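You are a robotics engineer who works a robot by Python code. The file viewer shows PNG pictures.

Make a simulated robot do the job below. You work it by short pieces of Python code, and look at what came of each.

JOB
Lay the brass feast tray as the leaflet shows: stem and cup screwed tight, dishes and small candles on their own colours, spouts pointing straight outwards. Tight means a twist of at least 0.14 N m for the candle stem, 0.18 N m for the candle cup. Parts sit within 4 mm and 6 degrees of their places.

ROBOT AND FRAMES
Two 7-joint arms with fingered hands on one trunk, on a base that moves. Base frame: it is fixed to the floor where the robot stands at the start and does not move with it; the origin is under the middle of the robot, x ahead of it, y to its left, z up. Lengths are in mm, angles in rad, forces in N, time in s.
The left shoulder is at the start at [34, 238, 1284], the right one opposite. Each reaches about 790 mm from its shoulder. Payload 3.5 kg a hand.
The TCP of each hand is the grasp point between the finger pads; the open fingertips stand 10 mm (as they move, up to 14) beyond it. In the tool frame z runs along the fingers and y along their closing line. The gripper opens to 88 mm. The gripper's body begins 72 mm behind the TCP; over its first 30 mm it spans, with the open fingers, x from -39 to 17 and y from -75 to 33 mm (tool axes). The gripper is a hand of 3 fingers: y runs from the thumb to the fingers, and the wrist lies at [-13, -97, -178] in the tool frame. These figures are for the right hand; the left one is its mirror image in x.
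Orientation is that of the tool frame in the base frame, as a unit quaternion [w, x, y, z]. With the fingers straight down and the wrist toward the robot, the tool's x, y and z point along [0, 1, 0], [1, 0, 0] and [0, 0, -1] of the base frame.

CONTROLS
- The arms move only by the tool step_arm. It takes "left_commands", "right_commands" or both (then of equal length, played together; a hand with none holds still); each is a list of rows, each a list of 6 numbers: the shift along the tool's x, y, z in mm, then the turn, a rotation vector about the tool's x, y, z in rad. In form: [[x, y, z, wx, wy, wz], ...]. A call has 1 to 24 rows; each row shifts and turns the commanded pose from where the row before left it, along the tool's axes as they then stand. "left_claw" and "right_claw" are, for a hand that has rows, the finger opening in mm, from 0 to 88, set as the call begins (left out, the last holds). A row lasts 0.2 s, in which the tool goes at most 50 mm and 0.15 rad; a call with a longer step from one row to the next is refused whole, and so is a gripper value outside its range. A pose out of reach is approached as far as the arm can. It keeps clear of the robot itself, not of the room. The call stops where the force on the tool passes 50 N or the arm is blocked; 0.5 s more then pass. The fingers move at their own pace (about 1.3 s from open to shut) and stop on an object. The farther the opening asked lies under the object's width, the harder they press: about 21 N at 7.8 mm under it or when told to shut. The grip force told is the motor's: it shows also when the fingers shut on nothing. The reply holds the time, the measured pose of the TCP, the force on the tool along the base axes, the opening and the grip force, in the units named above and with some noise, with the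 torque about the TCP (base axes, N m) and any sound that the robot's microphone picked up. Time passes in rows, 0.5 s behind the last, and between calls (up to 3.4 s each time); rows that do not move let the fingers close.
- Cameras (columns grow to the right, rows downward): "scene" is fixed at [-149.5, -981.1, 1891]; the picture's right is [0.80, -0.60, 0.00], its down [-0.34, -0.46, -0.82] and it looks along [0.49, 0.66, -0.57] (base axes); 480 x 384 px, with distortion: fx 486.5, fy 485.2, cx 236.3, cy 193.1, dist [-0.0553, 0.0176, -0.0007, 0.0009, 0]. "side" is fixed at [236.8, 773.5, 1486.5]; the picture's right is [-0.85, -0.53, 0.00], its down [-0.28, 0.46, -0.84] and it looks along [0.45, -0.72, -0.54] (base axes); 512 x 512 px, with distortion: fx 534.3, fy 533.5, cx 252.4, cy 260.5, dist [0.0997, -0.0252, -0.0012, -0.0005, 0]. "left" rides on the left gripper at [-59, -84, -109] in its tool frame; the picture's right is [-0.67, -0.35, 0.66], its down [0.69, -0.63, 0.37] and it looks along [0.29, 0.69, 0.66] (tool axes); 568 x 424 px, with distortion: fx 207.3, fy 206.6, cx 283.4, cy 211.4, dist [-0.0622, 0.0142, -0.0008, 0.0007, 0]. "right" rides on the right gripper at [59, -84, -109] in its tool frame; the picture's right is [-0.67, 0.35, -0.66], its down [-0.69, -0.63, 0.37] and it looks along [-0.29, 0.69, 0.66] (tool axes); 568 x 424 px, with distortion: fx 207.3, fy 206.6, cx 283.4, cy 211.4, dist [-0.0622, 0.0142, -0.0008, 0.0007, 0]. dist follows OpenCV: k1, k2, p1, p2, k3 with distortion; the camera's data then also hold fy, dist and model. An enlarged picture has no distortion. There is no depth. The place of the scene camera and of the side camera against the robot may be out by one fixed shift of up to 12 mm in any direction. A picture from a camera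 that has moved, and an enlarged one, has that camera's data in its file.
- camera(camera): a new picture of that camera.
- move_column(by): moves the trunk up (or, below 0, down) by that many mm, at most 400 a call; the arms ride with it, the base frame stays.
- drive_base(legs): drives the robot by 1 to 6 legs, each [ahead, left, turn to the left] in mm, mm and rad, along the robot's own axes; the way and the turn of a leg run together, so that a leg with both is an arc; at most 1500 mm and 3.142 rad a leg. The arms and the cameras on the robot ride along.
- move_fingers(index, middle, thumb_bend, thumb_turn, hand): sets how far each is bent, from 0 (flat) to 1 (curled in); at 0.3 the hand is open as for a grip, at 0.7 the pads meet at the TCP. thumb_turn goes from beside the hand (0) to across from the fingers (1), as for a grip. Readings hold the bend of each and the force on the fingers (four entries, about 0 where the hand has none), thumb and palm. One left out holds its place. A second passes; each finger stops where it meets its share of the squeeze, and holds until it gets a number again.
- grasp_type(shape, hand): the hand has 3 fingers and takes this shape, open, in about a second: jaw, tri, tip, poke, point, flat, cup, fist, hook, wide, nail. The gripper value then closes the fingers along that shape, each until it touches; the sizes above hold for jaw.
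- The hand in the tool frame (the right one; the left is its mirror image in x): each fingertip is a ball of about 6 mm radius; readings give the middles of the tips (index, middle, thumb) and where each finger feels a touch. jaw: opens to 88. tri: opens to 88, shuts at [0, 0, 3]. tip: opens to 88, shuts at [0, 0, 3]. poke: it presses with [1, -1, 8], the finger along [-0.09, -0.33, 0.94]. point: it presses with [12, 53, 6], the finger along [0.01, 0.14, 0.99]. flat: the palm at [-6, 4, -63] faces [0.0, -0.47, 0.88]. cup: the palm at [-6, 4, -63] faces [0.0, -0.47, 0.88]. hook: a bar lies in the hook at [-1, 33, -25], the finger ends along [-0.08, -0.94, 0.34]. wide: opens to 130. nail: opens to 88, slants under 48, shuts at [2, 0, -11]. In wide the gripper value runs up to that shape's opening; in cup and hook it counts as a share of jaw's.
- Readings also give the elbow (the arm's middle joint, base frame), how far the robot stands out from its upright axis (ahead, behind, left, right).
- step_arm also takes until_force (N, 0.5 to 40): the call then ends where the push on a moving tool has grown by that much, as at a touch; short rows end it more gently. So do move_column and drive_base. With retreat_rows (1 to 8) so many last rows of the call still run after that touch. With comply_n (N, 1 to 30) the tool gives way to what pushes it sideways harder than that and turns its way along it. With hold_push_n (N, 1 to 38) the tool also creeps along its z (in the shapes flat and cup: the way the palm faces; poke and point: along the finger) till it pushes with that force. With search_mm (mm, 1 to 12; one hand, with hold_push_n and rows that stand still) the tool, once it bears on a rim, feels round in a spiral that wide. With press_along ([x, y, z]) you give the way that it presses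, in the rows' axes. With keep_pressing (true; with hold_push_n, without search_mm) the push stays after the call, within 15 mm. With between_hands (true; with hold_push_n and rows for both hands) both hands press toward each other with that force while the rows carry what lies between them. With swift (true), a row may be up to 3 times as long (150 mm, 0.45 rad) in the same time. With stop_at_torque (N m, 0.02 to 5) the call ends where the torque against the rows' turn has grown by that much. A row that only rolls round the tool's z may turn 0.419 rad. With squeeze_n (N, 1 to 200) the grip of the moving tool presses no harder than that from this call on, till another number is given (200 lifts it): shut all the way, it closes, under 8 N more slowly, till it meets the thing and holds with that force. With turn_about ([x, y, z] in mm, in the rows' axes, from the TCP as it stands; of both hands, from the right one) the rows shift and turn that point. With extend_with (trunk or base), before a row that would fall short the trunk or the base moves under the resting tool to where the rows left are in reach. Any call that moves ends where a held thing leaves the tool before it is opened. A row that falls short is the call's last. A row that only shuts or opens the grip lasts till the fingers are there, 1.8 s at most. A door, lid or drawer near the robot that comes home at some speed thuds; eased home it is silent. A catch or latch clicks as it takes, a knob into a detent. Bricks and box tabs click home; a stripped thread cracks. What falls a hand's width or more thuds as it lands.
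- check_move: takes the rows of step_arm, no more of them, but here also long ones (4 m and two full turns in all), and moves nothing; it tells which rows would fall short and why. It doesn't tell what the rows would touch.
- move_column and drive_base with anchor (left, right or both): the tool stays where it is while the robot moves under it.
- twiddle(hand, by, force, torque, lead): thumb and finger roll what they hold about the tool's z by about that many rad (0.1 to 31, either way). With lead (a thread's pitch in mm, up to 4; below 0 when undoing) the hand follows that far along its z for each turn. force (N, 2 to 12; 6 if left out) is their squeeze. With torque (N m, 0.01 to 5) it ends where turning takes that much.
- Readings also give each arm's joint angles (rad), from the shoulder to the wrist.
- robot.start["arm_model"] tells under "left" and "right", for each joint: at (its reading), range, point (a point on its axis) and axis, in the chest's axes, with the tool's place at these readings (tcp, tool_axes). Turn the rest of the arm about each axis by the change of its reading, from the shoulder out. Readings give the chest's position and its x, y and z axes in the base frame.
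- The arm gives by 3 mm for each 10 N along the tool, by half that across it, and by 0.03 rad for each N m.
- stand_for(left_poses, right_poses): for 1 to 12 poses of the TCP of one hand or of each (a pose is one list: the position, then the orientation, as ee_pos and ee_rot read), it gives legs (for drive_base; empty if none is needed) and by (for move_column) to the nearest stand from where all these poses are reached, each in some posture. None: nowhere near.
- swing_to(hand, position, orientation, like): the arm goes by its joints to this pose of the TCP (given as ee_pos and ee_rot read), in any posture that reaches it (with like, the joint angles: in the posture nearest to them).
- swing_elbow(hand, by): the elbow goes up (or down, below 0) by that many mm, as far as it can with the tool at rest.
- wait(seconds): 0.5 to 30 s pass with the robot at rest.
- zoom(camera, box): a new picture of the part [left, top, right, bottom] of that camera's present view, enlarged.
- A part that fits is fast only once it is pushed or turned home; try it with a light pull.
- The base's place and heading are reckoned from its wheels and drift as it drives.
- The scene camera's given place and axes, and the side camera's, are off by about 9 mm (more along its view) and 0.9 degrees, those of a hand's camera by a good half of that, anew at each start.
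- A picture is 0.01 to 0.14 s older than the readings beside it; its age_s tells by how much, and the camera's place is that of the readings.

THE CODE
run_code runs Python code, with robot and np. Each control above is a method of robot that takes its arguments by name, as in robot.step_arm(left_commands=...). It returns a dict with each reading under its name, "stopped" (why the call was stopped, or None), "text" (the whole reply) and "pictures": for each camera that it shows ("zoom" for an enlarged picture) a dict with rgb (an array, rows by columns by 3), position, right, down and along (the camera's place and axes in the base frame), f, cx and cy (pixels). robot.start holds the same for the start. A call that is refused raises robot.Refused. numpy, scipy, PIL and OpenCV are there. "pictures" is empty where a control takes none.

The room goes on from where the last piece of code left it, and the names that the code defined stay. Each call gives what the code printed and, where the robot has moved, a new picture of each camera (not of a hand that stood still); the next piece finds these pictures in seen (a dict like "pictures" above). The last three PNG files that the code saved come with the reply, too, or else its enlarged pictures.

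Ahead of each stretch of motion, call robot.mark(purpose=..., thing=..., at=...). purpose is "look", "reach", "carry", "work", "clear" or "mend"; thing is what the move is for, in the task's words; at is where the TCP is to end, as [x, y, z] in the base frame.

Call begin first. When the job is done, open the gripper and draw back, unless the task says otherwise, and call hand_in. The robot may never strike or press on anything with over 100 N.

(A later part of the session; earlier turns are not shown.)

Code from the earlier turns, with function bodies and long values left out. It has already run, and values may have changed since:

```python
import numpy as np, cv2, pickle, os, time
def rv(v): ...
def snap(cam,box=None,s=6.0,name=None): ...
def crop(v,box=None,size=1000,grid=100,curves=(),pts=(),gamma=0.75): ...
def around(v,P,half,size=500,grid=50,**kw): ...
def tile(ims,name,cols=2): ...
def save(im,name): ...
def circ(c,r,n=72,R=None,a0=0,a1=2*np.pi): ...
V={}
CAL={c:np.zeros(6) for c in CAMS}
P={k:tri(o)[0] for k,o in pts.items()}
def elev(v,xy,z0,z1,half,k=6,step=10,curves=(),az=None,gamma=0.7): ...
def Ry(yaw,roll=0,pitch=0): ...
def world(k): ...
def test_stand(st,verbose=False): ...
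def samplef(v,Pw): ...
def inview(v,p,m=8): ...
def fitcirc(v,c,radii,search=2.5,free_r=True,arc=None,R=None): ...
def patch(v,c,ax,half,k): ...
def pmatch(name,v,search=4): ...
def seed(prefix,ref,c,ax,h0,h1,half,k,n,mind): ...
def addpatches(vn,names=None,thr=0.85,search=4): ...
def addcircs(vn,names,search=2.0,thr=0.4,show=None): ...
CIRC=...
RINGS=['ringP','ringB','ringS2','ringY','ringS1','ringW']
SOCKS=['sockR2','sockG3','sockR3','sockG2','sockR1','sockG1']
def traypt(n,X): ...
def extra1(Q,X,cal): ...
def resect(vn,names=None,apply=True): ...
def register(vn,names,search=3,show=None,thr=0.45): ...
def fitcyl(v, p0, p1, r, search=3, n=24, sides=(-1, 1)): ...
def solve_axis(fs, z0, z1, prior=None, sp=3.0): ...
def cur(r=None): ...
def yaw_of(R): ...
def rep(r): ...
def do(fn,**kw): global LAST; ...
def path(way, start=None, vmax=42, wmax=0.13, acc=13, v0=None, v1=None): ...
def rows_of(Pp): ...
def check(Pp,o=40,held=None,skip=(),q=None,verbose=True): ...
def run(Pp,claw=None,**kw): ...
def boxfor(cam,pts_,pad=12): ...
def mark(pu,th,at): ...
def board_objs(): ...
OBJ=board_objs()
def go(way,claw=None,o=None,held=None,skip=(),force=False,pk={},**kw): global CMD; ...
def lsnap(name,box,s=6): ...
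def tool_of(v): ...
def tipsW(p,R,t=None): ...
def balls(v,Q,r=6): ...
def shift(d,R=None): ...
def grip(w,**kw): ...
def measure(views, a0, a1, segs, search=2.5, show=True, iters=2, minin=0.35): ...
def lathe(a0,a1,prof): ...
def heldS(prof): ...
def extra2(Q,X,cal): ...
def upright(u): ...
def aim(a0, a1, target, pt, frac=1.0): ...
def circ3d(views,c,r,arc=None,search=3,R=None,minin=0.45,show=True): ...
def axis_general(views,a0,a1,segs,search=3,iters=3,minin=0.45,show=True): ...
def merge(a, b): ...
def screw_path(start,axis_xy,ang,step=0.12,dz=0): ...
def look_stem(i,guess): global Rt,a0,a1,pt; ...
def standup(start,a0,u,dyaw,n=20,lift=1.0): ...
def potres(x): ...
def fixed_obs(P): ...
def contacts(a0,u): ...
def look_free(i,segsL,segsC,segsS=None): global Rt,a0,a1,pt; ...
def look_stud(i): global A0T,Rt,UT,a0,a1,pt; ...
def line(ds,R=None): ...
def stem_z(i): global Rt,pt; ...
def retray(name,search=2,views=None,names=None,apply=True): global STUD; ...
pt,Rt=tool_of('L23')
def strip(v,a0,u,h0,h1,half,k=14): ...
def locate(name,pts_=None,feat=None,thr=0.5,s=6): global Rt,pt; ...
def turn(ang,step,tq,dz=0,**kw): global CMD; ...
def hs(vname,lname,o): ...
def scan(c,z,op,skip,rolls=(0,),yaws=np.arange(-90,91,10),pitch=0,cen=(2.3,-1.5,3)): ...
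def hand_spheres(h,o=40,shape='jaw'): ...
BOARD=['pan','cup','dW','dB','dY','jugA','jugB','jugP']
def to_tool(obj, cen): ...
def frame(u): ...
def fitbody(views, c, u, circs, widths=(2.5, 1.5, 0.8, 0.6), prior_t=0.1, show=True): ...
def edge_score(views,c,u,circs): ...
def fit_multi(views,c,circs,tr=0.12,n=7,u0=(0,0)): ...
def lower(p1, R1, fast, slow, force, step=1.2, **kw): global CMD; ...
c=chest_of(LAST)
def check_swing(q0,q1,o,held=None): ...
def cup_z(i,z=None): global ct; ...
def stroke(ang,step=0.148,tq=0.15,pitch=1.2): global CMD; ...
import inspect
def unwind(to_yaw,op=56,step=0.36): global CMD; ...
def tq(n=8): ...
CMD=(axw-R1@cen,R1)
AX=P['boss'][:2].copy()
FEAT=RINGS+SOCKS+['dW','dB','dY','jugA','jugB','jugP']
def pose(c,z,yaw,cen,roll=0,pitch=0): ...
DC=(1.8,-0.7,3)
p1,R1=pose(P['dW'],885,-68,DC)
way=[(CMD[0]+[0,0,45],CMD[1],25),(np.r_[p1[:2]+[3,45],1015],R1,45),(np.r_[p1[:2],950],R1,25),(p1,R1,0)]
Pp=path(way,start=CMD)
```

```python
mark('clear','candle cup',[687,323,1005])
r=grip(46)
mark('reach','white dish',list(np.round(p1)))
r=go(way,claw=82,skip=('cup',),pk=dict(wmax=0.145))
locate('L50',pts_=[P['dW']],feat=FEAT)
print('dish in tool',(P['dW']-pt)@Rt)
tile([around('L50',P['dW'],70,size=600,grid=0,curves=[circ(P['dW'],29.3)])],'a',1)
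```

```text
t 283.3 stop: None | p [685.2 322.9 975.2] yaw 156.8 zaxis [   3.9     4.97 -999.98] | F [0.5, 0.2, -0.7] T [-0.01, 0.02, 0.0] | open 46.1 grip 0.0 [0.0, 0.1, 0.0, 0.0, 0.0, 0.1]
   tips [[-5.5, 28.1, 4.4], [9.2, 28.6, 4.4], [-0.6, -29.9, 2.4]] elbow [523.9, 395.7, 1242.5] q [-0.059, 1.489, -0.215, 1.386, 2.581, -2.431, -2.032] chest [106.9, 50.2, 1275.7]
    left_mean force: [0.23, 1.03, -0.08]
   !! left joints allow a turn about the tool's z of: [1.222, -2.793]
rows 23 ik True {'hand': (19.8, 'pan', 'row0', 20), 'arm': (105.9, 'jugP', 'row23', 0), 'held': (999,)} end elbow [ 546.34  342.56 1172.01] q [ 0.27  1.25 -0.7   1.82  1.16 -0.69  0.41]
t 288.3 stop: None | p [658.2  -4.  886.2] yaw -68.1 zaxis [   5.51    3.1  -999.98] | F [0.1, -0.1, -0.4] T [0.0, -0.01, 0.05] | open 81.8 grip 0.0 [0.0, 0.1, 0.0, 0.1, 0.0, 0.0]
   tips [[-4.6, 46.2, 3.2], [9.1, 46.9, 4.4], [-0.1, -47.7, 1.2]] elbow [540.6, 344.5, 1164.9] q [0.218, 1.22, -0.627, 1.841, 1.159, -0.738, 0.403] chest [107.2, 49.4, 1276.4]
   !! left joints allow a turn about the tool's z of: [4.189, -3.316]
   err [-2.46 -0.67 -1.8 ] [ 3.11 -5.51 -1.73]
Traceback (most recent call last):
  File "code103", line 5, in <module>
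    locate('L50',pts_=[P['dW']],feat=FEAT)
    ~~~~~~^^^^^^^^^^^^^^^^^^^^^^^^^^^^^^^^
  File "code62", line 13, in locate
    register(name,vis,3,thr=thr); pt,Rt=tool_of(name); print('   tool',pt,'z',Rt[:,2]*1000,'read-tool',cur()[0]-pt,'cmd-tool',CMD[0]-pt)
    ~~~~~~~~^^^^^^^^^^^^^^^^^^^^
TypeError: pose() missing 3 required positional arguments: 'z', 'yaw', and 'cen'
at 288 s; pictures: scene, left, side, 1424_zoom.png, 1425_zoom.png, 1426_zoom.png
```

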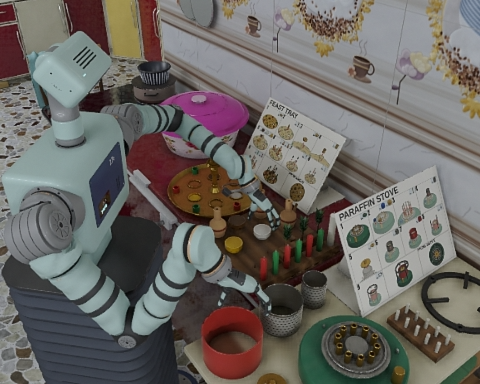

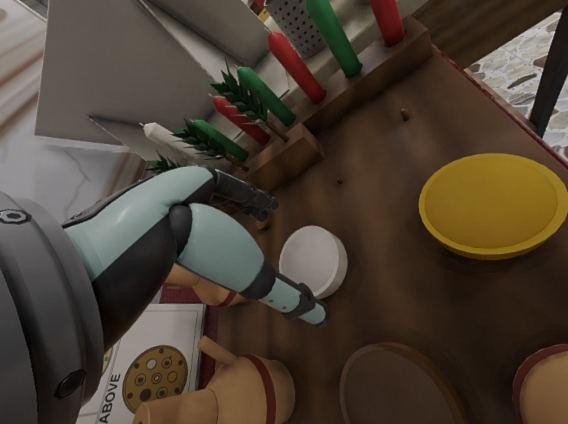

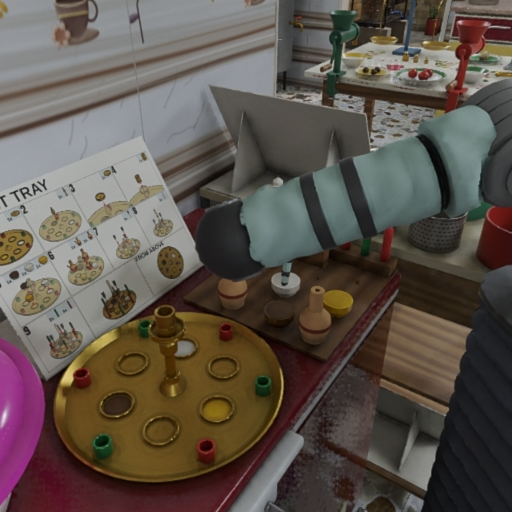

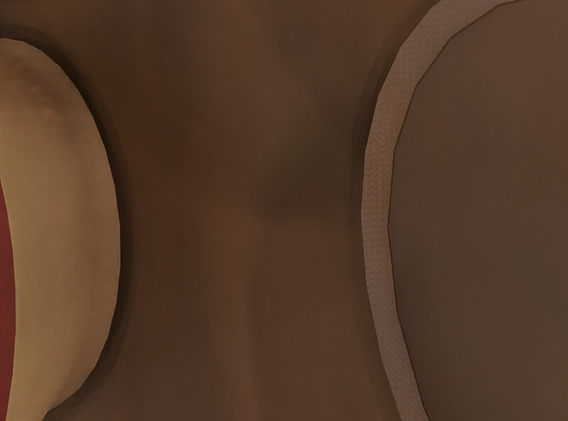

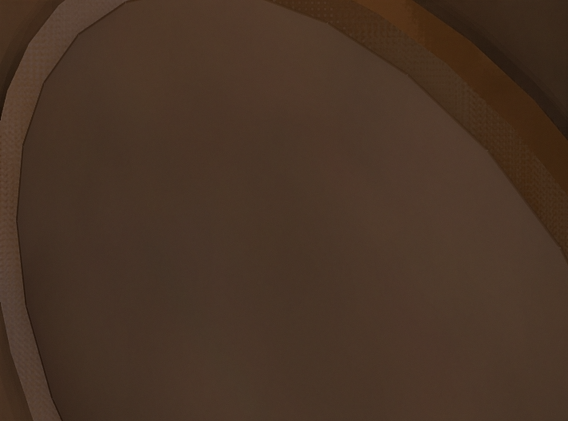

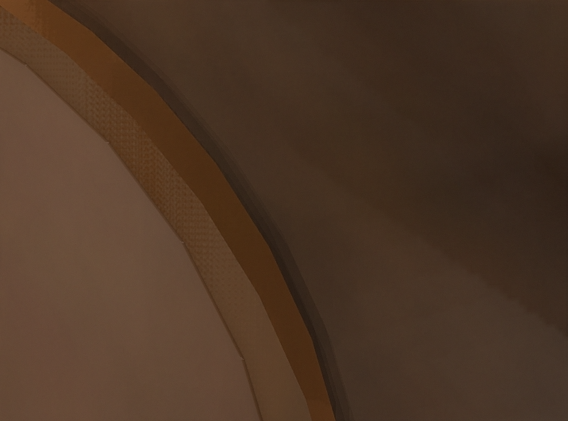

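```python
import gc,types,dis,linecache
gpose=pose
old=[o for o in gc.get_objects() if isinstance(o,types.FunctionType) and o.__name__=='pose' and o is not gpose]
print(old)
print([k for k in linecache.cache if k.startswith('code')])
for k,f in list(globals().items()):
    if isinstance(f,types.FunctionType):
        def names(c): 
            s=set(c.co_names)
            for x in c.co_consts:
                if isinstance(x,types.CodeType): s|=names(x)
            return s
        if 'pose' in names(f.__code__): print('uses pose:',k,f.__code__.co_filename)
cls=type(V['L49'] if 'L49' in V else V['L48']); print(cls,[a for a in vars(cls)])
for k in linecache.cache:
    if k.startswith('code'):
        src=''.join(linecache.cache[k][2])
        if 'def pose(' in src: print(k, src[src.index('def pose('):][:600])
```

```text
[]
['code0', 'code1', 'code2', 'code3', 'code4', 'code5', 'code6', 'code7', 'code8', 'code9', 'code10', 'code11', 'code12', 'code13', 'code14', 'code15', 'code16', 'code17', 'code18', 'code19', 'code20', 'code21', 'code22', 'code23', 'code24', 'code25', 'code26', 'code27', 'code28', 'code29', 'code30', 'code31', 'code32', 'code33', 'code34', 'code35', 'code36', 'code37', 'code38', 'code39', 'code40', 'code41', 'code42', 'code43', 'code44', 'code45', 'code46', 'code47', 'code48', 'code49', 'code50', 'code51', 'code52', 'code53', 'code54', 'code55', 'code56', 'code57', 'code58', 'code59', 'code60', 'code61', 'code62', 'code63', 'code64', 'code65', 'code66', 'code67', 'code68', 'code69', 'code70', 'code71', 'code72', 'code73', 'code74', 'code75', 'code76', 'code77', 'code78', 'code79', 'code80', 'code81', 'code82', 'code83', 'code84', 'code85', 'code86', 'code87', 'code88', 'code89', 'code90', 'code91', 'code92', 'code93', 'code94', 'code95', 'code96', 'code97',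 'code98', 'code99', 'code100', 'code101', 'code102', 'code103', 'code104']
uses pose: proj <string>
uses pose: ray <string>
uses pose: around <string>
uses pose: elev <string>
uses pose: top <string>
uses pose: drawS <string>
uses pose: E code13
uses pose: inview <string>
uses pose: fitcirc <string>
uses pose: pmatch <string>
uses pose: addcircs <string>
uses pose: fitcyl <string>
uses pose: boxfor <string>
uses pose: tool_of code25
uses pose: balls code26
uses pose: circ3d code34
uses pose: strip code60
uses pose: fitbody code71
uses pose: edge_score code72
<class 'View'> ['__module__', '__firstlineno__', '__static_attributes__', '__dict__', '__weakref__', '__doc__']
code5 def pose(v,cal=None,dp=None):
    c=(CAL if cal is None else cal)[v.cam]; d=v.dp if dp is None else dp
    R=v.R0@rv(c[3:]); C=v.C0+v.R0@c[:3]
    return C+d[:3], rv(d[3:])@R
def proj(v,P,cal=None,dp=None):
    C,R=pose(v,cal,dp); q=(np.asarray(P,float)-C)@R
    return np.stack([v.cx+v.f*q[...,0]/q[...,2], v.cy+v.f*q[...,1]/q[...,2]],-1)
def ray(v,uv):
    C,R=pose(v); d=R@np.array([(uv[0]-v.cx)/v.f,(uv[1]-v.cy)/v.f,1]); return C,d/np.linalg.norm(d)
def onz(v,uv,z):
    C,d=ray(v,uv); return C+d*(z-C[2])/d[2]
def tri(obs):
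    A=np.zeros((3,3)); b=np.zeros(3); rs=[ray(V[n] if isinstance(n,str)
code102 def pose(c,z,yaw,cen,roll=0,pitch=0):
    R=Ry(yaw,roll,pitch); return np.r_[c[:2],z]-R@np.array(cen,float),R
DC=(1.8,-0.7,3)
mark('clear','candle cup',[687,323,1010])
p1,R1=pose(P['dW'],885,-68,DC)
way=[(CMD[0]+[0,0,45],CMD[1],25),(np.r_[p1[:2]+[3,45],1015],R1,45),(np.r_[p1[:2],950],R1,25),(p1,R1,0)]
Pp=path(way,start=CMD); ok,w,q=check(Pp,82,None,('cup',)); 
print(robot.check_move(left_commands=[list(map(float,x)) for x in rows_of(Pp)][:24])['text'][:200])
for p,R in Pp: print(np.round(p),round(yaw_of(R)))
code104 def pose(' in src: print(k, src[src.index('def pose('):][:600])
at 288 s; pictures: none, as the robot has not moved
```

```python
def pose(v,cal=None,dp=None):
    c=(CAL if cal is None else cal)[v.cam]; d=v.dp if dp is None else dp
    R=v.R0@rv(c[3:]); C=v.C0+v.R0@c[:3]
    return C+d[:3], rv(d[3:])@R
import ast
def srcof(name):
    out=None
    for i in range(0,200):
        k='code%d'%i
        if k not in linecache.cache: continue
        src=''.join(linecache.cache[k][2])
        srcs=[src]
        try: t=ast.parse(src)
        except: continue
        for n in ast.walk(t):
            if isinstance(n,ast.Constant) and isinstance(n.value,str) and ('def %s('%name) in n.value: srcs.append(n.value)
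        for s in srcs:
            try: tt=ast.parse(s)
            except: continue
            for n in tt.body:
                if isinstance(n,ast.FunctionDef) and n.name==name: out=ast.get_source_segment(s,n)
    return out
for n in ['register','tool_of','circ3d','fitcirc','axis_general','path','run','check','cyl_of','elev','top','around','Ry','do','fixed_obs','hand_spheres']: print(srcof(n)); print()
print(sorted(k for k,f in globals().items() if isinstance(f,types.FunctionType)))
```

```text
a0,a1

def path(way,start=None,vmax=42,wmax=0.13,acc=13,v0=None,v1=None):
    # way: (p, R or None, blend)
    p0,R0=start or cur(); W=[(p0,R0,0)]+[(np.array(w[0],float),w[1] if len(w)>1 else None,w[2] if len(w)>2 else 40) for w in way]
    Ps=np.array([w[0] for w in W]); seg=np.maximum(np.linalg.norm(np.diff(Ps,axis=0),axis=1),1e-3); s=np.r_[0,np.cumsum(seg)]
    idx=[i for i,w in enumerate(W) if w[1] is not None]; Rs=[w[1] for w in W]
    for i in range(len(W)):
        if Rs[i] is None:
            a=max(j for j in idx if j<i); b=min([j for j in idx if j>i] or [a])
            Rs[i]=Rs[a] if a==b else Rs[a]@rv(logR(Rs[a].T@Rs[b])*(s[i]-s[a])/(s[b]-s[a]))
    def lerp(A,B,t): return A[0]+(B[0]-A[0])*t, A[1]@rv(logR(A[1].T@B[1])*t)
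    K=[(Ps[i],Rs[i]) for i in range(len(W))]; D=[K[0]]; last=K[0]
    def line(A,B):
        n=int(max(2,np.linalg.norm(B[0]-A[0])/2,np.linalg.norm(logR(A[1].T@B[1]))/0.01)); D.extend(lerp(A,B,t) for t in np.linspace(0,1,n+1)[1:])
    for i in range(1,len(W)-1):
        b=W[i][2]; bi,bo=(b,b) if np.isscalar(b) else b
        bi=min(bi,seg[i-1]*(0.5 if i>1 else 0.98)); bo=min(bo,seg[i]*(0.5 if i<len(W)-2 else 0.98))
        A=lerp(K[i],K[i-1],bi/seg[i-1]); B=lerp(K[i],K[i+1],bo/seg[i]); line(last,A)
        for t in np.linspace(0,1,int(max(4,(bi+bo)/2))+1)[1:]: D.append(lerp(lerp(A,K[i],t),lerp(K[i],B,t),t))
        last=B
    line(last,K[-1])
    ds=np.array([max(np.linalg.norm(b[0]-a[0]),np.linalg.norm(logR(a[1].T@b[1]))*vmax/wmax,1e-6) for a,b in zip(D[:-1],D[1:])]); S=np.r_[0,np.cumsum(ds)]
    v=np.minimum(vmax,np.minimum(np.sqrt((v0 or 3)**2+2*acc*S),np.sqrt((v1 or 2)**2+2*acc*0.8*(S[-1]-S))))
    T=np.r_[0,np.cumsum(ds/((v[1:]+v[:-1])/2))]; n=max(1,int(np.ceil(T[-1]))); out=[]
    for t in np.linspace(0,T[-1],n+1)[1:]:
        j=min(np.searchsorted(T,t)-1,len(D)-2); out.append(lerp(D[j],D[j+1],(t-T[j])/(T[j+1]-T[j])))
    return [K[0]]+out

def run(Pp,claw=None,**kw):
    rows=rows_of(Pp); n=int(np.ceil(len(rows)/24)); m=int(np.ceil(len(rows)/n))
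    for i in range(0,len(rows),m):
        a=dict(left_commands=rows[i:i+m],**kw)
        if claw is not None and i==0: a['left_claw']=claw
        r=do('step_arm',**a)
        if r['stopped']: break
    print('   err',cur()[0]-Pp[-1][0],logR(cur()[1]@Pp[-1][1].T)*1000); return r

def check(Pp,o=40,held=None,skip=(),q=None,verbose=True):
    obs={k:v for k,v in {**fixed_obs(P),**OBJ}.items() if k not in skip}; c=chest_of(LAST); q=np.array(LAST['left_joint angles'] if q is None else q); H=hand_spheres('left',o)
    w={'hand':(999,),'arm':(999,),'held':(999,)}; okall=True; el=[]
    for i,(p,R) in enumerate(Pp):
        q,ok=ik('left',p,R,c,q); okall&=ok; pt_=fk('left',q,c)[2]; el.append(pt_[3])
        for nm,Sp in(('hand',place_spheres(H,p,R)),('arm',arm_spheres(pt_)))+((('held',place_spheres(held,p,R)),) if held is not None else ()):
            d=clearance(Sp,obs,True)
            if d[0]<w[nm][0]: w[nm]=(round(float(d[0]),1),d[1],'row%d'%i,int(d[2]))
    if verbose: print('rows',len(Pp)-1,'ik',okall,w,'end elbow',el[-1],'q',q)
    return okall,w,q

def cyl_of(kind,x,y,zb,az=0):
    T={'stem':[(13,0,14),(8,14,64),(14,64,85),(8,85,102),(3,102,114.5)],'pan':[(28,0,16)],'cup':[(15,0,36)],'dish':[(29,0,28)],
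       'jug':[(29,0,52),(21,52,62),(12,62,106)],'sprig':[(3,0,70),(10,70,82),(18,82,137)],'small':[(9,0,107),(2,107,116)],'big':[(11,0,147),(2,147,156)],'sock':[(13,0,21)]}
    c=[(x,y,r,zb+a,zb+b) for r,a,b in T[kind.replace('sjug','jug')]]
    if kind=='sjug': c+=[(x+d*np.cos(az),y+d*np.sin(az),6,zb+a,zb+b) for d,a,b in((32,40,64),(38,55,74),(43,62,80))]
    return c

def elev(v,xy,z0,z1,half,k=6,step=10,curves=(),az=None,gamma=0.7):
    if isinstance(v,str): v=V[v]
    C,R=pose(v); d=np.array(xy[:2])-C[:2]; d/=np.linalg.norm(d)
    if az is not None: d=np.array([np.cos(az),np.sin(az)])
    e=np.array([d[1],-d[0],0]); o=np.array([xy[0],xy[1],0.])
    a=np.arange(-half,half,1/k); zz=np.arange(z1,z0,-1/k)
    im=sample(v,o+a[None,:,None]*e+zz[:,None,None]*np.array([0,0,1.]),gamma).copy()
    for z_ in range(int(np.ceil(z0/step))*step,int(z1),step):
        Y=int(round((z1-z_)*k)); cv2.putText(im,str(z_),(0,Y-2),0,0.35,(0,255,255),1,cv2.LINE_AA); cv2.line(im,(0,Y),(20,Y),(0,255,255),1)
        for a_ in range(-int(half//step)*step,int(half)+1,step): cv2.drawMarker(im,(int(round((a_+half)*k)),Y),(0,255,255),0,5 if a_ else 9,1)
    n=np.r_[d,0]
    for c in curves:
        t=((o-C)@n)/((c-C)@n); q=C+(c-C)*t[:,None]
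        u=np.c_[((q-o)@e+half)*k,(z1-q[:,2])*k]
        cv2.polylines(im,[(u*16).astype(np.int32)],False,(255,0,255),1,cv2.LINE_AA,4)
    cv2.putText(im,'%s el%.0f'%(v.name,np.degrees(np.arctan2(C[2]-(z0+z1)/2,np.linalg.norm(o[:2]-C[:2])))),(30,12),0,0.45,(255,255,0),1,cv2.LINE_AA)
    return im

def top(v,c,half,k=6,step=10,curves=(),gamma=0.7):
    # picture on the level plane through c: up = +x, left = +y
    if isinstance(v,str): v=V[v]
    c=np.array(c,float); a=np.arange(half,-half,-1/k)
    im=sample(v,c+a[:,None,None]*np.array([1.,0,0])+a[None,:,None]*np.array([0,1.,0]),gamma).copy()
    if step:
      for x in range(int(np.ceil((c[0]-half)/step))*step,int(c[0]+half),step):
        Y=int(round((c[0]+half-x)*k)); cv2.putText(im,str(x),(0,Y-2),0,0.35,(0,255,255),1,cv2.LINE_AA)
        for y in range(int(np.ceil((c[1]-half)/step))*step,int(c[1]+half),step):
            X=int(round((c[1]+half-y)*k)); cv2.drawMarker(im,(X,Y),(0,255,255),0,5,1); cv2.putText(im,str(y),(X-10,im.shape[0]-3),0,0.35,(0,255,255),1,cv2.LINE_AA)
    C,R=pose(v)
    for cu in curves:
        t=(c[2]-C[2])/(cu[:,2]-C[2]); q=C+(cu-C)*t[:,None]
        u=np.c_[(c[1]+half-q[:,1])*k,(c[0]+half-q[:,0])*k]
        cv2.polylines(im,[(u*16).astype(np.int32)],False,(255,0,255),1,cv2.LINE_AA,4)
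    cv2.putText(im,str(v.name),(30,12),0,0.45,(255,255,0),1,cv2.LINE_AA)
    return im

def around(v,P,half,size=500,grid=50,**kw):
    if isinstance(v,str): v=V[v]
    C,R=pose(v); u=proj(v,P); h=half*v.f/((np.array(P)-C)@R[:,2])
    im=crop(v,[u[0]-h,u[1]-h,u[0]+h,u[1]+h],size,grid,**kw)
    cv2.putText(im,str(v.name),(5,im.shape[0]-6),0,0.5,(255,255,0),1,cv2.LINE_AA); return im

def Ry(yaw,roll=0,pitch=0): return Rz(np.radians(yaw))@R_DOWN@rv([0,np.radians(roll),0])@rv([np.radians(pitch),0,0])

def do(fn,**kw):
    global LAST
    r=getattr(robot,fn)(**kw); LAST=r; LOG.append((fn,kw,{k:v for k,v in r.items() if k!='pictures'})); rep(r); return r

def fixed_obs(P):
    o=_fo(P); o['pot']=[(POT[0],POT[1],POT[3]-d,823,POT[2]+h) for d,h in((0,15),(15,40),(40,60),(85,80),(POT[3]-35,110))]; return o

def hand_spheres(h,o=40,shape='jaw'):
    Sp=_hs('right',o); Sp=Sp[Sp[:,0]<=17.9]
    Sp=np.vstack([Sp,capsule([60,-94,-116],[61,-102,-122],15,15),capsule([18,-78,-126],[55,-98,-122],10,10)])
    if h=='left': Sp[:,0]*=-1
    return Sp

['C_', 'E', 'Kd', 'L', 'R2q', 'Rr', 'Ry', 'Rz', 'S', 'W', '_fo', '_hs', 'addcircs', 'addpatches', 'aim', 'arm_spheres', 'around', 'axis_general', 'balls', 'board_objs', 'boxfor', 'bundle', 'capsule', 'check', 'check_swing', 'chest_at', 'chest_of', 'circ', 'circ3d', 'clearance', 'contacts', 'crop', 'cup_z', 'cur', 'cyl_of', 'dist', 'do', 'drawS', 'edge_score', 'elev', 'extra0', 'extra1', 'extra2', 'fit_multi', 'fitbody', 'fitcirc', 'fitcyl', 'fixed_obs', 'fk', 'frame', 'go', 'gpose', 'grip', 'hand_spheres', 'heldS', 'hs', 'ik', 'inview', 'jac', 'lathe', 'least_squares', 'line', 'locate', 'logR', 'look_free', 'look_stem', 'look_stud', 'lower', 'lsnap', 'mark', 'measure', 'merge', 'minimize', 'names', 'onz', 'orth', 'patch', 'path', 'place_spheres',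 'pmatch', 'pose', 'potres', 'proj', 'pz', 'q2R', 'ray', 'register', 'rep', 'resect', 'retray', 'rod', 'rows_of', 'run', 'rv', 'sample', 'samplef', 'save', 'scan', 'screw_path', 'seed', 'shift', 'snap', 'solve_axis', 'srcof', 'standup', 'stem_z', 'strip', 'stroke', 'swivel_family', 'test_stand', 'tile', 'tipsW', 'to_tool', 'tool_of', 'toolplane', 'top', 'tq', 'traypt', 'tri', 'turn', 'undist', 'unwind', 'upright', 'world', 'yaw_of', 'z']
at 288 s; pictures: none, as the robot has not moved
```

```python
for n in ['register','tool_of','circ3d','fitcirc','axis_general']: print(srcof(n)); print()
locate('L50',pts_=[P['dW']],feat=FEAT)
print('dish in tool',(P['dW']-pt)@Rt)
tile([around('L50',P['dW'],70,size=600,grid=0,curves=[circ(P['dW'],29.3)]),elev('L50',P['dW'],822,870,40,k=7.5)],'a',2)
```

```text
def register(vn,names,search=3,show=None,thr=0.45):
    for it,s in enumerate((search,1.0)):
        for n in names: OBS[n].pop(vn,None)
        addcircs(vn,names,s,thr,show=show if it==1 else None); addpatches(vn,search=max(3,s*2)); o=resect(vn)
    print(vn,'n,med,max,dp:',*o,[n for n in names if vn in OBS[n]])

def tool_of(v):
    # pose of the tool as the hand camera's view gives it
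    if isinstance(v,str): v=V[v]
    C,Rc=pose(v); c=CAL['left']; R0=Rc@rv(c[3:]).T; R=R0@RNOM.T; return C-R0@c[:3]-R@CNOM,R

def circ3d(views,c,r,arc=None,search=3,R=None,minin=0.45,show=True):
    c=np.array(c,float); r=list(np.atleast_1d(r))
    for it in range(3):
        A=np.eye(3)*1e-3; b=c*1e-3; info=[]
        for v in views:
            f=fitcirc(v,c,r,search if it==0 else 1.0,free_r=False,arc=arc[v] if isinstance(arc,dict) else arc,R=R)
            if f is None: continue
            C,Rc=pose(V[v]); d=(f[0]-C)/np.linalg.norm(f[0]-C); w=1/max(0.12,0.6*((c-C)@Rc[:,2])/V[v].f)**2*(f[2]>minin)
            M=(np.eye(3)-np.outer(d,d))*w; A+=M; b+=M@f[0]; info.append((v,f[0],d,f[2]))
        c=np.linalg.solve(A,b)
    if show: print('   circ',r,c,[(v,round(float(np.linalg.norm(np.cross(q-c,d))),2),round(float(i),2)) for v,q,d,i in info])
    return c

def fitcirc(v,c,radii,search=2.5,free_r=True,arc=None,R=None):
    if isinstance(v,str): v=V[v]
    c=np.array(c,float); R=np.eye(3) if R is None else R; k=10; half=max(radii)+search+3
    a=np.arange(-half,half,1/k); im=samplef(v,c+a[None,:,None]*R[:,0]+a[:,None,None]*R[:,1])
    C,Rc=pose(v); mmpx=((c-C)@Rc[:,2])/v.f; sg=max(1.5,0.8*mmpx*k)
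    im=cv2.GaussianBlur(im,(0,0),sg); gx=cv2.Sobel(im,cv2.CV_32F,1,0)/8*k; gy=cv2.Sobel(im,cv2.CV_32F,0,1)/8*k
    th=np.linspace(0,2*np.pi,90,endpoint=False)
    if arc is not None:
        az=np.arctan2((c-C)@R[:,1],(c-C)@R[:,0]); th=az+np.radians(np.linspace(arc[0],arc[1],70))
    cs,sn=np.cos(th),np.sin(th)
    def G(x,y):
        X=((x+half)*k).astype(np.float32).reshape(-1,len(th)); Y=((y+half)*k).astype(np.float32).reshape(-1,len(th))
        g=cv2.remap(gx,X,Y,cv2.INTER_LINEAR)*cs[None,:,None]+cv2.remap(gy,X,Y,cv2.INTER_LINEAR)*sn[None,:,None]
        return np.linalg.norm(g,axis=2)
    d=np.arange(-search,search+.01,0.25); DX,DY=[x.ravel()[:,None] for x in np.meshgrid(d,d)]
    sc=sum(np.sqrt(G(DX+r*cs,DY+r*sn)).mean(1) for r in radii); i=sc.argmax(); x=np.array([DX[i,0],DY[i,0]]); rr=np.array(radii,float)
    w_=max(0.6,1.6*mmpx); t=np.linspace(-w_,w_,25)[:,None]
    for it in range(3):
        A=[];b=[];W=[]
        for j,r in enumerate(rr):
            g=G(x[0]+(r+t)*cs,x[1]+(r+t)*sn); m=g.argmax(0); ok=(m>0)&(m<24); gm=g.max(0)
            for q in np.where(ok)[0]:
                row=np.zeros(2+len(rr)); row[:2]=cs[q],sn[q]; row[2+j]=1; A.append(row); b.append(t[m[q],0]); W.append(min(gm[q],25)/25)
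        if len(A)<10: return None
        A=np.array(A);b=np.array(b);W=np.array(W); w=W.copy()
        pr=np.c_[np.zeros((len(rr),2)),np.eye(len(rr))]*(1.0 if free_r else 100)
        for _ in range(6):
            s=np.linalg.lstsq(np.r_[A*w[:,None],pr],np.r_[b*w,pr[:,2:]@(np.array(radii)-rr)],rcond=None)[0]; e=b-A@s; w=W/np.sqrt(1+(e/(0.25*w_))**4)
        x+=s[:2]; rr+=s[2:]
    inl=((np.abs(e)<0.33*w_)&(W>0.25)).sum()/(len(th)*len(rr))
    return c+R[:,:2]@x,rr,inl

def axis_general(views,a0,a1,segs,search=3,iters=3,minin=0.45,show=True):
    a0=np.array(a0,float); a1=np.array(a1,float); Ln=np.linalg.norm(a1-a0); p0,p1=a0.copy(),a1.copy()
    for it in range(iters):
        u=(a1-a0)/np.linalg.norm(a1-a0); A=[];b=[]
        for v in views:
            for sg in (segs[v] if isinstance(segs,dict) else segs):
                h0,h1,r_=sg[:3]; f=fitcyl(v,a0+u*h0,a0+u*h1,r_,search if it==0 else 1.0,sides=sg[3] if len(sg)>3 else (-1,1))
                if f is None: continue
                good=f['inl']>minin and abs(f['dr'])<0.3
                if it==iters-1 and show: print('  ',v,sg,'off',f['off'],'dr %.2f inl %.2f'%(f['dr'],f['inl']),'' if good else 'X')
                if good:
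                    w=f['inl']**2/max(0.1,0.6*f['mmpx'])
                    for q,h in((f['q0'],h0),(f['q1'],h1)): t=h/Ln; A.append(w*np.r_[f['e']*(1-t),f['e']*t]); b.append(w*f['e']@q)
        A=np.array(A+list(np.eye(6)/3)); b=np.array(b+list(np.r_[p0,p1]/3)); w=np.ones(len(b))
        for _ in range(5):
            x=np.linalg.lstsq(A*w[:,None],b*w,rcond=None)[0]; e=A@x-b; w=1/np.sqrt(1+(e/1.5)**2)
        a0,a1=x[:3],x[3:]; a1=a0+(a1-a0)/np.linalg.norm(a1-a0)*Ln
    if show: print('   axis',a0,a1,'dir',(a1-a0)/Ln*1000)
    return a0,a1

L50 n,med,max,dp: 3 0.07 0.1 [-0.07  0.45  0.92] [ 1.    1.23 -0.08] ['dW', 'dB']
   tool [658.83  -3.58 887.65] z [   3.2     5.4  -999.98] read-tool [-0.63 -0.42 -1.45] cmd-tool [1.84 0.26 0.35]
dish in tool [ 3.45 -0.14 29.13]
at 288 s; pictures: a.png
```

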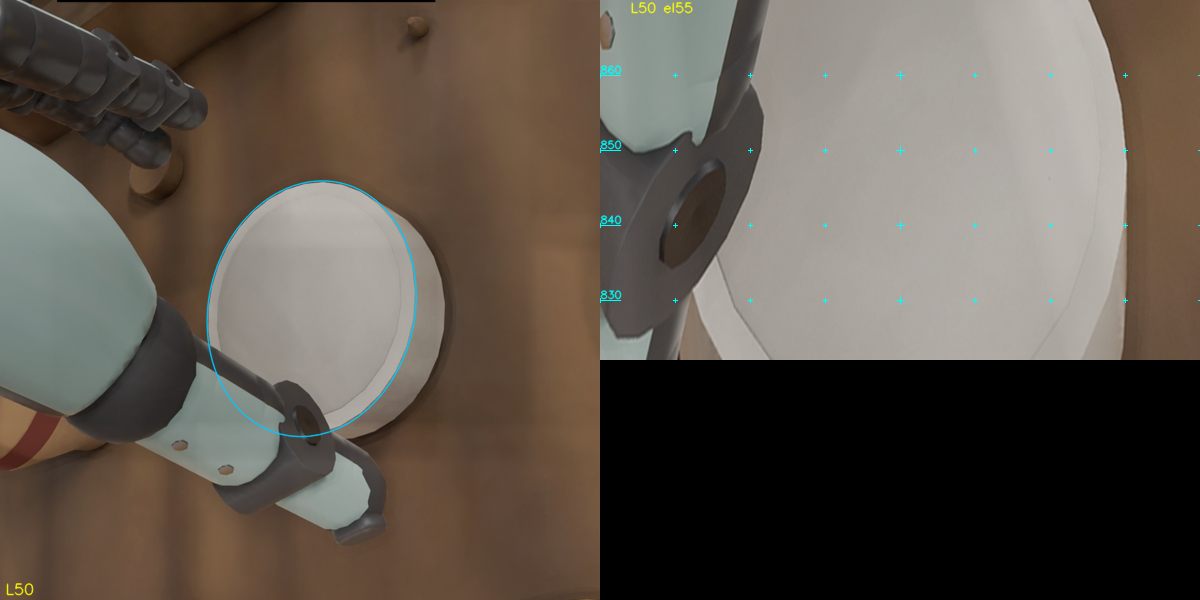

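```python
d=to_tool(np.r_[P['dW'][:2],850.3],DC); print(d)
mark('reach','white dish',list(np.round(CMD[0]+d)))
r=go([shift(d)+(0,)],skip=('dW',),pk=dict(acc=9))
r=grip(0,squeeze_n=13)
locate('L51',pts_=[P['dW']],feat=[f for f in FEAT if f!='dW'])
snap('side',[255,255,325,325],name='S51'); snap('scene',[235,205,290,249],name='C51')
c=circ3d(['L51','S51','C51'],P['dW'],[29.27],search=3,minin=0.3); print((c-pt)@Rt)
tile([around(v,c,50,size=450,grid=0,curves=[circ(c,29.3)]) for v in ['L51','S51','C51']],'a',3)
```

```text
[  1.82   0.24 -34.36]
rows 4 ik True {'hand': (14.0, 'dB', 'row4', 15), 'arm': (78.7, 'jugP', 'row4', 0), 'held': (999,)} end elbow [ 535.07  335.6  1142.43] q [ 0.22  1.14 -0.67  1.72  1.14 -0.67  0.31]
t 289.4 stop: None | p [660.6  -4.3 854.6] yaw -68.1 zaxis [   3.55    2.72 -999.99] | F [-1.1, 0.0, 0.0] T [0.01, -0.03, -0.02] | open 81.8 grip 0.0 [0.0, 0.0, 0.0, 0.0, 0.0, 0.1]
   tips [[-4.6, 46.2, 3.2], [9.1, 46.9, 4.4], [-0.1, -47.7, 1.2]] elbow [533.2, 337.6, 1145.9] q [0.216, 1.147, -0.661, 1.745, 1.121, -0.681, 0.335] chest [107.1, 49.6, 1276.4]
   !! left joints allow a turn about the tool's z of: [4.189, -3.142]
   err [-1.88 -1.22  0.96] [ 2.73 -3.54 -1.73]
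t 291.3 stop: None | p [660.6  -4.1 854.6] yaw -68.1 zaxis [   5.13    5.07 -999.97] | F [-0.3, -0.1, -0.7] T [0.03, -0.01, -0.05] | open 50.5 grip 12.5 [7.6, 4.5, 0.0, 0.0, 11.6, 0.0]
   tips [[-5.4, 32.7, 2.4], [7.9, 32.7, 3.5], [0.7, -32.6, 3.2]] elbow [533.2, 337.6, 1145.9] q [0.216, 1.147, -0.661, 1.745, 1.119, -0.682, 0.337] chest [107.1, 49.5, 1276.4]
    left_mean force: [-0.18, 0.01, 0.05]
    left_touch: [[-4.4, 29.1, 2.8], [8.0, 28.4, 3.1], [0.9, -27.5, 3.1]]
   !! left joints allow a turn about the tool's z of: [4.189, -3.142]
Traceback (most recent call last):
  File "code107", line 5, in <module>
    locate('L51',pts_=[P['dW']],feat=[f for f in FEAT if f!='dW'])
    ~~~~~~^^^^^^^^^^^^^^^^^^^^^^^^^^^^^^^^^^^^^^^^^^^^^^^^^^^^^^^^
  File "code62", line 13, in locate
    register(name,vis,3,thr=thr); pt,Rt=tool_of(name); print('   tool',pt,'z',Rt[:,2]*1000,'read-tool',cur()[0]-pt,'cmd-tool',CMD[0]-pt)
    ~~~~~~~~^^^^^^^^^^^^^^^^^^^^
ValueError: operands could not be broadcast together with shapes (0,) (3,)
at 291 s; pictures: scene, left, side, 1465_zoom.png, 1466_zoom.png, 1467_zoom.png
```

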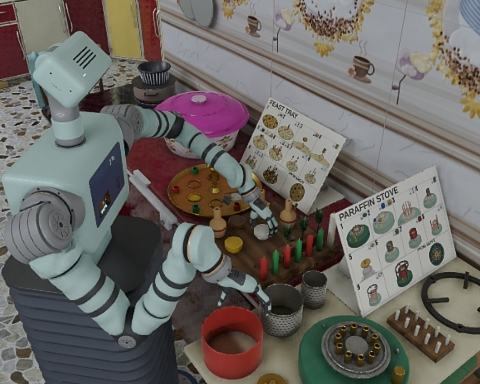

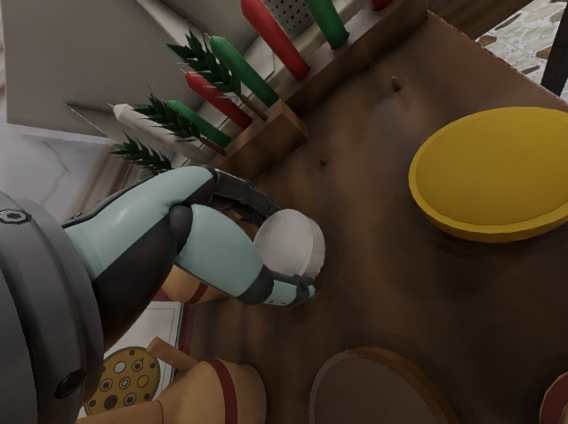

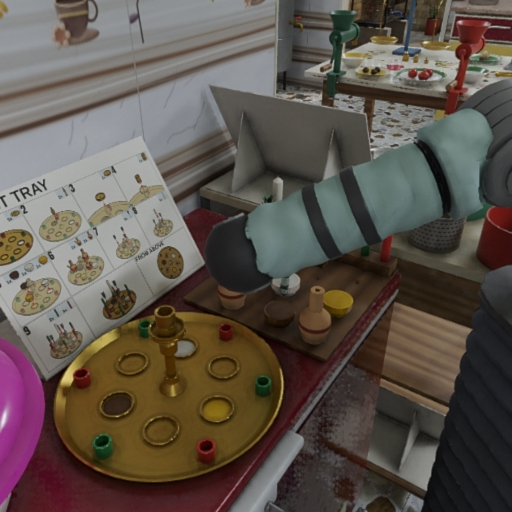

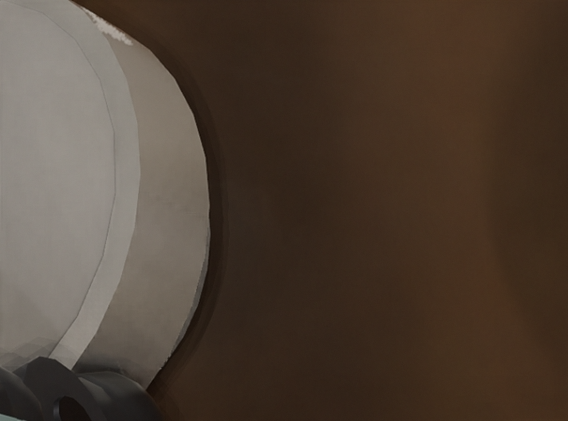

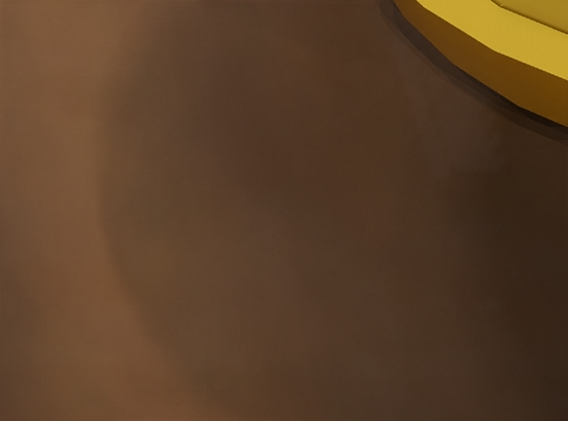

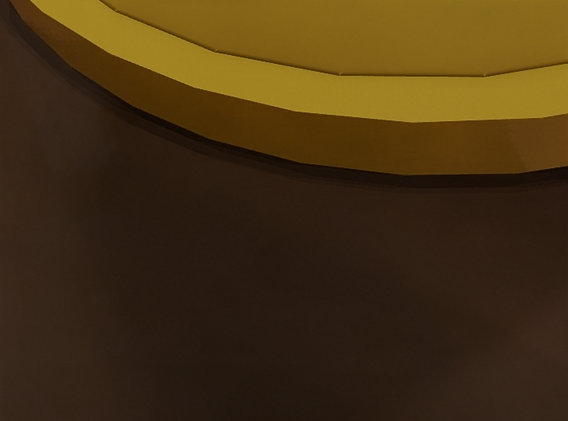

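```python
def loc2(name,pts_=None,feat=None):
    global pt,Rt
    try: locate(name,pts_=pts_,feat=feat or FEAT)
    except ValueError:
        V[name].dp=np.zeros(6); pt,Rt=tool_of(name); print('   (no features) tool',pt,'cmd-tool',CMD[0]-pt)
def ringS(r,zs,rr=5,cen=(0,0),n=20):
    return np.array([[cen[0]+(r-rr)*np.cos(a),cen[1]+(r-rr)*np.sin(a),z_,rr] for z_ in zs for a in np.linspace(0,2*np.pi,n,endpoint=False)])
V['L51'].dp=np.zeros(6); pt,Rt=tool_of('L51')
f=fitcirc('L51',P['dW'],[29.27],3,free_r=False); print(f,(f[0]-pt)@Rt)
DIT=(f[0]-pt)@Rt   # top centre of the dish in the tool frame
HD=np.vstack([ringS(29.3,[DIT[2]+5,DIT[2]+12],cen=DIT),ringS(23,[DIT[2]+23.5],cen=DIT)])
OBJ.pop('dW'); FEAT.remove('dW')
p1,R1=gpose(P['ringW'],826.5+28.5+16,25,DIT)
way=[(CMD[0]+[0,0,125],CMD[1],60),(np.r_[p1[:2],990],R1,70),(p1,R1,0)]
Pp=path(way,start=CMD,acc=10); ok,w,q=check(Pp,56,HD)
for p,R in Pp: print(np.round(p),round(yaw_of(R)))
```

```text
(array([663.62,  -4.58, 858.53]), array([29.27]), np.float64(0.4666666666666667)) [ 2.86  1.42 -4.08]
rows 21 ik True {'hand': (21.7, 'jugB', 'row0', 48), 'arm': (78.5, 'cup', 'row21', 1), 'held': (11.4, 'rings', 'row21', 48)} end elbow [ 495.1   412.26 1191.41] q [-0.19  1.33 -0.37  1.8   0.82 -1.34  2.21]
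[662.  -3. 854.] -68
[662.  -3. 861.] -68
[662.  -3. 879.] -68
[662.  -3. 906.] -68
[663.  -0. 942.] -67
[668.  17. 970.] -60
[673.  36. 979.] -53
[679.  55. 981.] -46
[684.  74. 982.] -38
[690.  93. 983.] -31
[695. 112. 984.] -24
[700. 131. 985.] -17
[706. 150. 986.] -9
[711. 169. 987.] -2
[716. 189. 986.] 5
[722. 208. 982.] 13
[727. 227. 968.] 20
[730. 239. 936.] 25
[731. 240. 907.] 25
[731. 240. 886.] 25
[731. 240. 873.] 25
[731. 240. 867.] 25
at 291 s; pictures: none, as the robot has not moved
```

```python
mark('carry','white dish',list(np.round(p1-[0,0,16])))
r=go(way,held=HD,pk=dict(acc=10))
def look_dish(i,ring):
    global dc,du
    loc2('L%d'%i,pts_=[cur()[0],P[ring]]); c0=pt+Rt@DIT
    snap('side',boxfor('side',[c0,P[ring]],pad=28),name='S%d'%i); snap('scene',boxfor('scene',[c0,P[ring]],pad=20),name='C%d'%i); vs=['L%d'%i,'S%d'%i,'C%d'%i]
    dc=circ3d(vs,c0,[29.27],search=3,minin=0.25); print('in tool',(dc-pt)@Rt,'off ring',dc-P[ring])
    tile([around(v,dc-[0,0,15],55,size=450,grid=0,curves=[circ(dc,29.3),circ(dc-[0,0,15],29.3),circ(dc-[0,0,28.5],22),circ(P[ring],23.6)]) for v in vs],'a',3)
look_dish(52,'ringW')
```

```text
rows 21 ik True {'hand': (21.4, 'jugB', 'row0', 48), 'arm': (78.5, 'cup', 'row21', 1), 'held': (11.4, 'rings', 'row21', 48)} end elbow [ 495.1   412.26 1191.41] q [-0.19  1.33 -0.37  1.8   0.82 -1.34  2.21]
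t 296.0 stop: None | p [726.9 239.9 867.1] yaw 24.7 zaxis [    0.6     -2.76 -1000.  ] | F [-0.2, 0.0, -0.9] T [0.03, 0.0, 0.01] | open 50.7 grip 13.0 [7.5, 4.6, 0.0, 0.1, 11.6, 0.0]
   tips [[-5.5, 31.0, 3.1], [8.9, 31.9, 2.2], [0.7, -32.6, 3.2]] elbow [489.3, 415.8, 1185.8] q [-0.241, 1.293, -0.298, 1.817, 0.81, -1.367, 2.183] chest [107.3, 48.6, 1275.8]
    left_touch: [[-3.3, 28.9, 3.1], [9.9, 29.2, 3.0], [1.5, -27.9, 3.4]]
   !! left joints allow a turn about the tool's z of: [6.109, -0.873]
   err [-3.8  -0.05  0.18] [-2.76 -0.61 -6.05]
L52 n,med,max,dp: 5 0.24 0.5 [ 0.16 -0.15  0.64] [ 0.27 -0.7  -1.17] ['ringS2', 'ringS1', 'sockR1', 'sockG1']
   tool [728.93 239.95 867.64] z [    2.18    -1.41 -1000.  ] read-tool [-2.03 -0.05 -0.54] cmd-tool [ 1.77  0.01 -0.71]
   circ [np.float64(29.27)] [728.35 243.05 872.2 ] [('L52', 0.09, 0.42), ('S52', 0.06, 0.32), ('C52', 0.77, 0.31)]
in tool [ 3.05  0.78 -4.57] off ring [-2.42 -0.09 40.2 ]
at 296 s; pictures: scene, left, side, a.png
```

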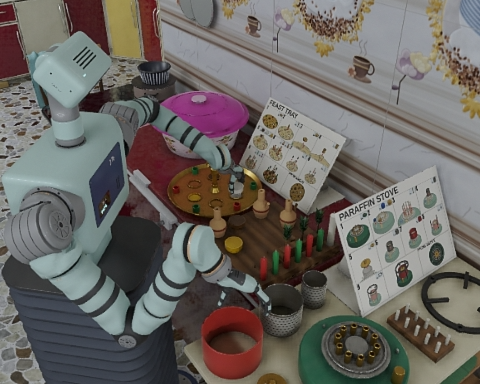

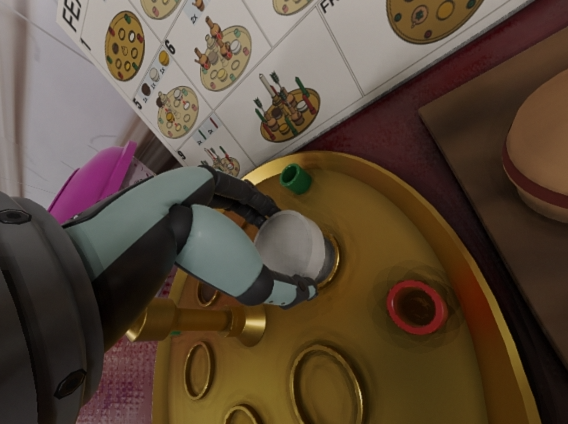

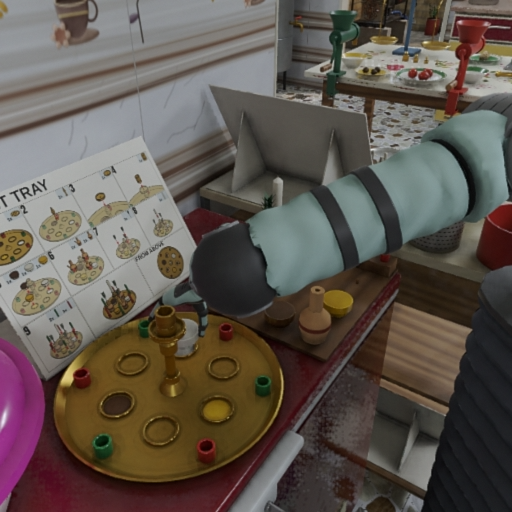

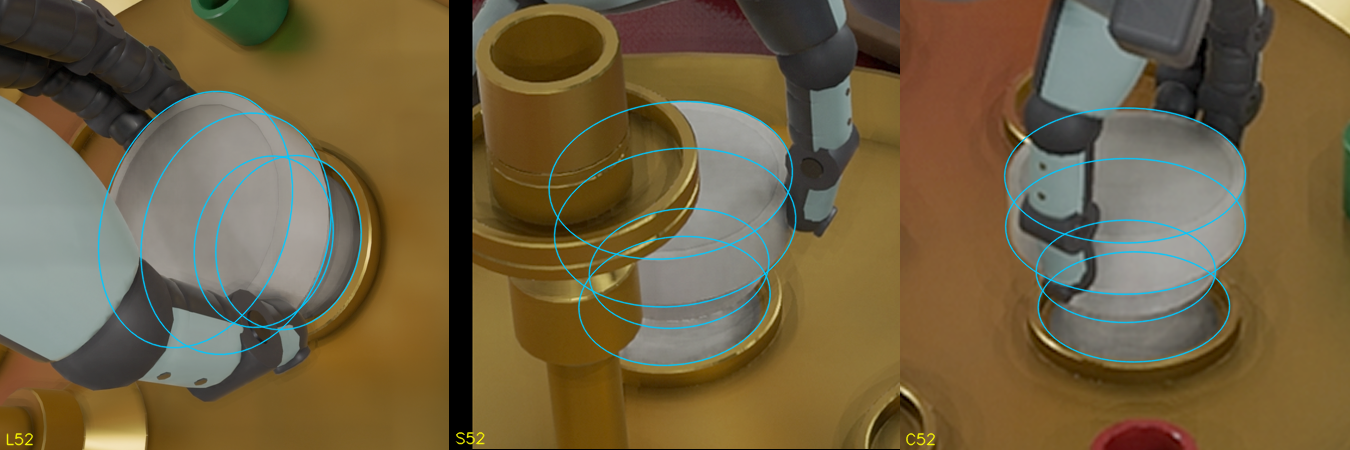

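```python
d=np.r_[(P['ringW']-dc)[:2],0]
mark('carry','white dish',list(np.round(CMD[0]+d-[0,0,17])))
r=lower(CMD[0]+d-[0,0,2],CMD[1],8,10,2.0,step=1.5)
look_dish(53,'ringW'); print('bottom',dc[2]-28.5)
```

```text
t 298.9 stop: stopped in row 11 (left hand): the force on the tool changed by as much as was asked; the commanded pose now lies on the row's line, as far along as the tool got | p [730.3 240.3 849. ] yaw 24.7 zaxis [    0.6     -2.76 -1000.  ] | F [1.1, -0.3, 0.2] T [-0.01, -0.02, 0.02] | open 48.9 grip 12.8 [7.7, 4.9, 0.1, 0.0, 12.6, 0.0]
   tips [[-5.5, 31.0, 3.1], [8.9, 31.9, 2.2], [1.2, -31.8, 1.7]] elbow [483.7, 410.4, 1167.3] q [-0.211, 1.243, -0.33, 1.761, 0.764, -1.34, 2.159] chest [107.2, 48.5, 1275.7]
    left_touch: [[-3.7, 28.5, 2.6], [8.9, 29.4, 2.9], [1.0, -27.8, 1.4]]
   !! left joints allow a turn about the tool's z of: [6.109, -2.094]
   !! stopped in row 11 (left hand): the force on the tool changed by as much as was asked; the commanded pose now lies on the row's line, as far along as the tool got
   err [-2.82  0.26  2.08] [-2.76 -0.61 -6.05]
L53 n,med,max,dp: 5 0.22 0.9 [-0.16 -0.01  0.3 ] [ 0.37 -1.41  0.26] ['ringS2', 'sockR1', 'sockG1']
   tool [731.34 239.33 849.74] z [    2.61    -1.07 -1000.  ] read-tool [-1.04  0.97 -0.74] cmd-tool [ 1.78  0.71 -0.92]
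   circ [np.float64(29.27)] [730.45 242.73 854.42] [('L53', 0.22, 0.39), ('S53', 0.44, 0.41), ('C53', 0.17, 0.46)]
in tool [ 3.45  0.62 -4.68] off ring [-0.32 -0.41 22.42]
bottom 825.921545156859
at 299 s; pictures: scene, left, side, a.png
```

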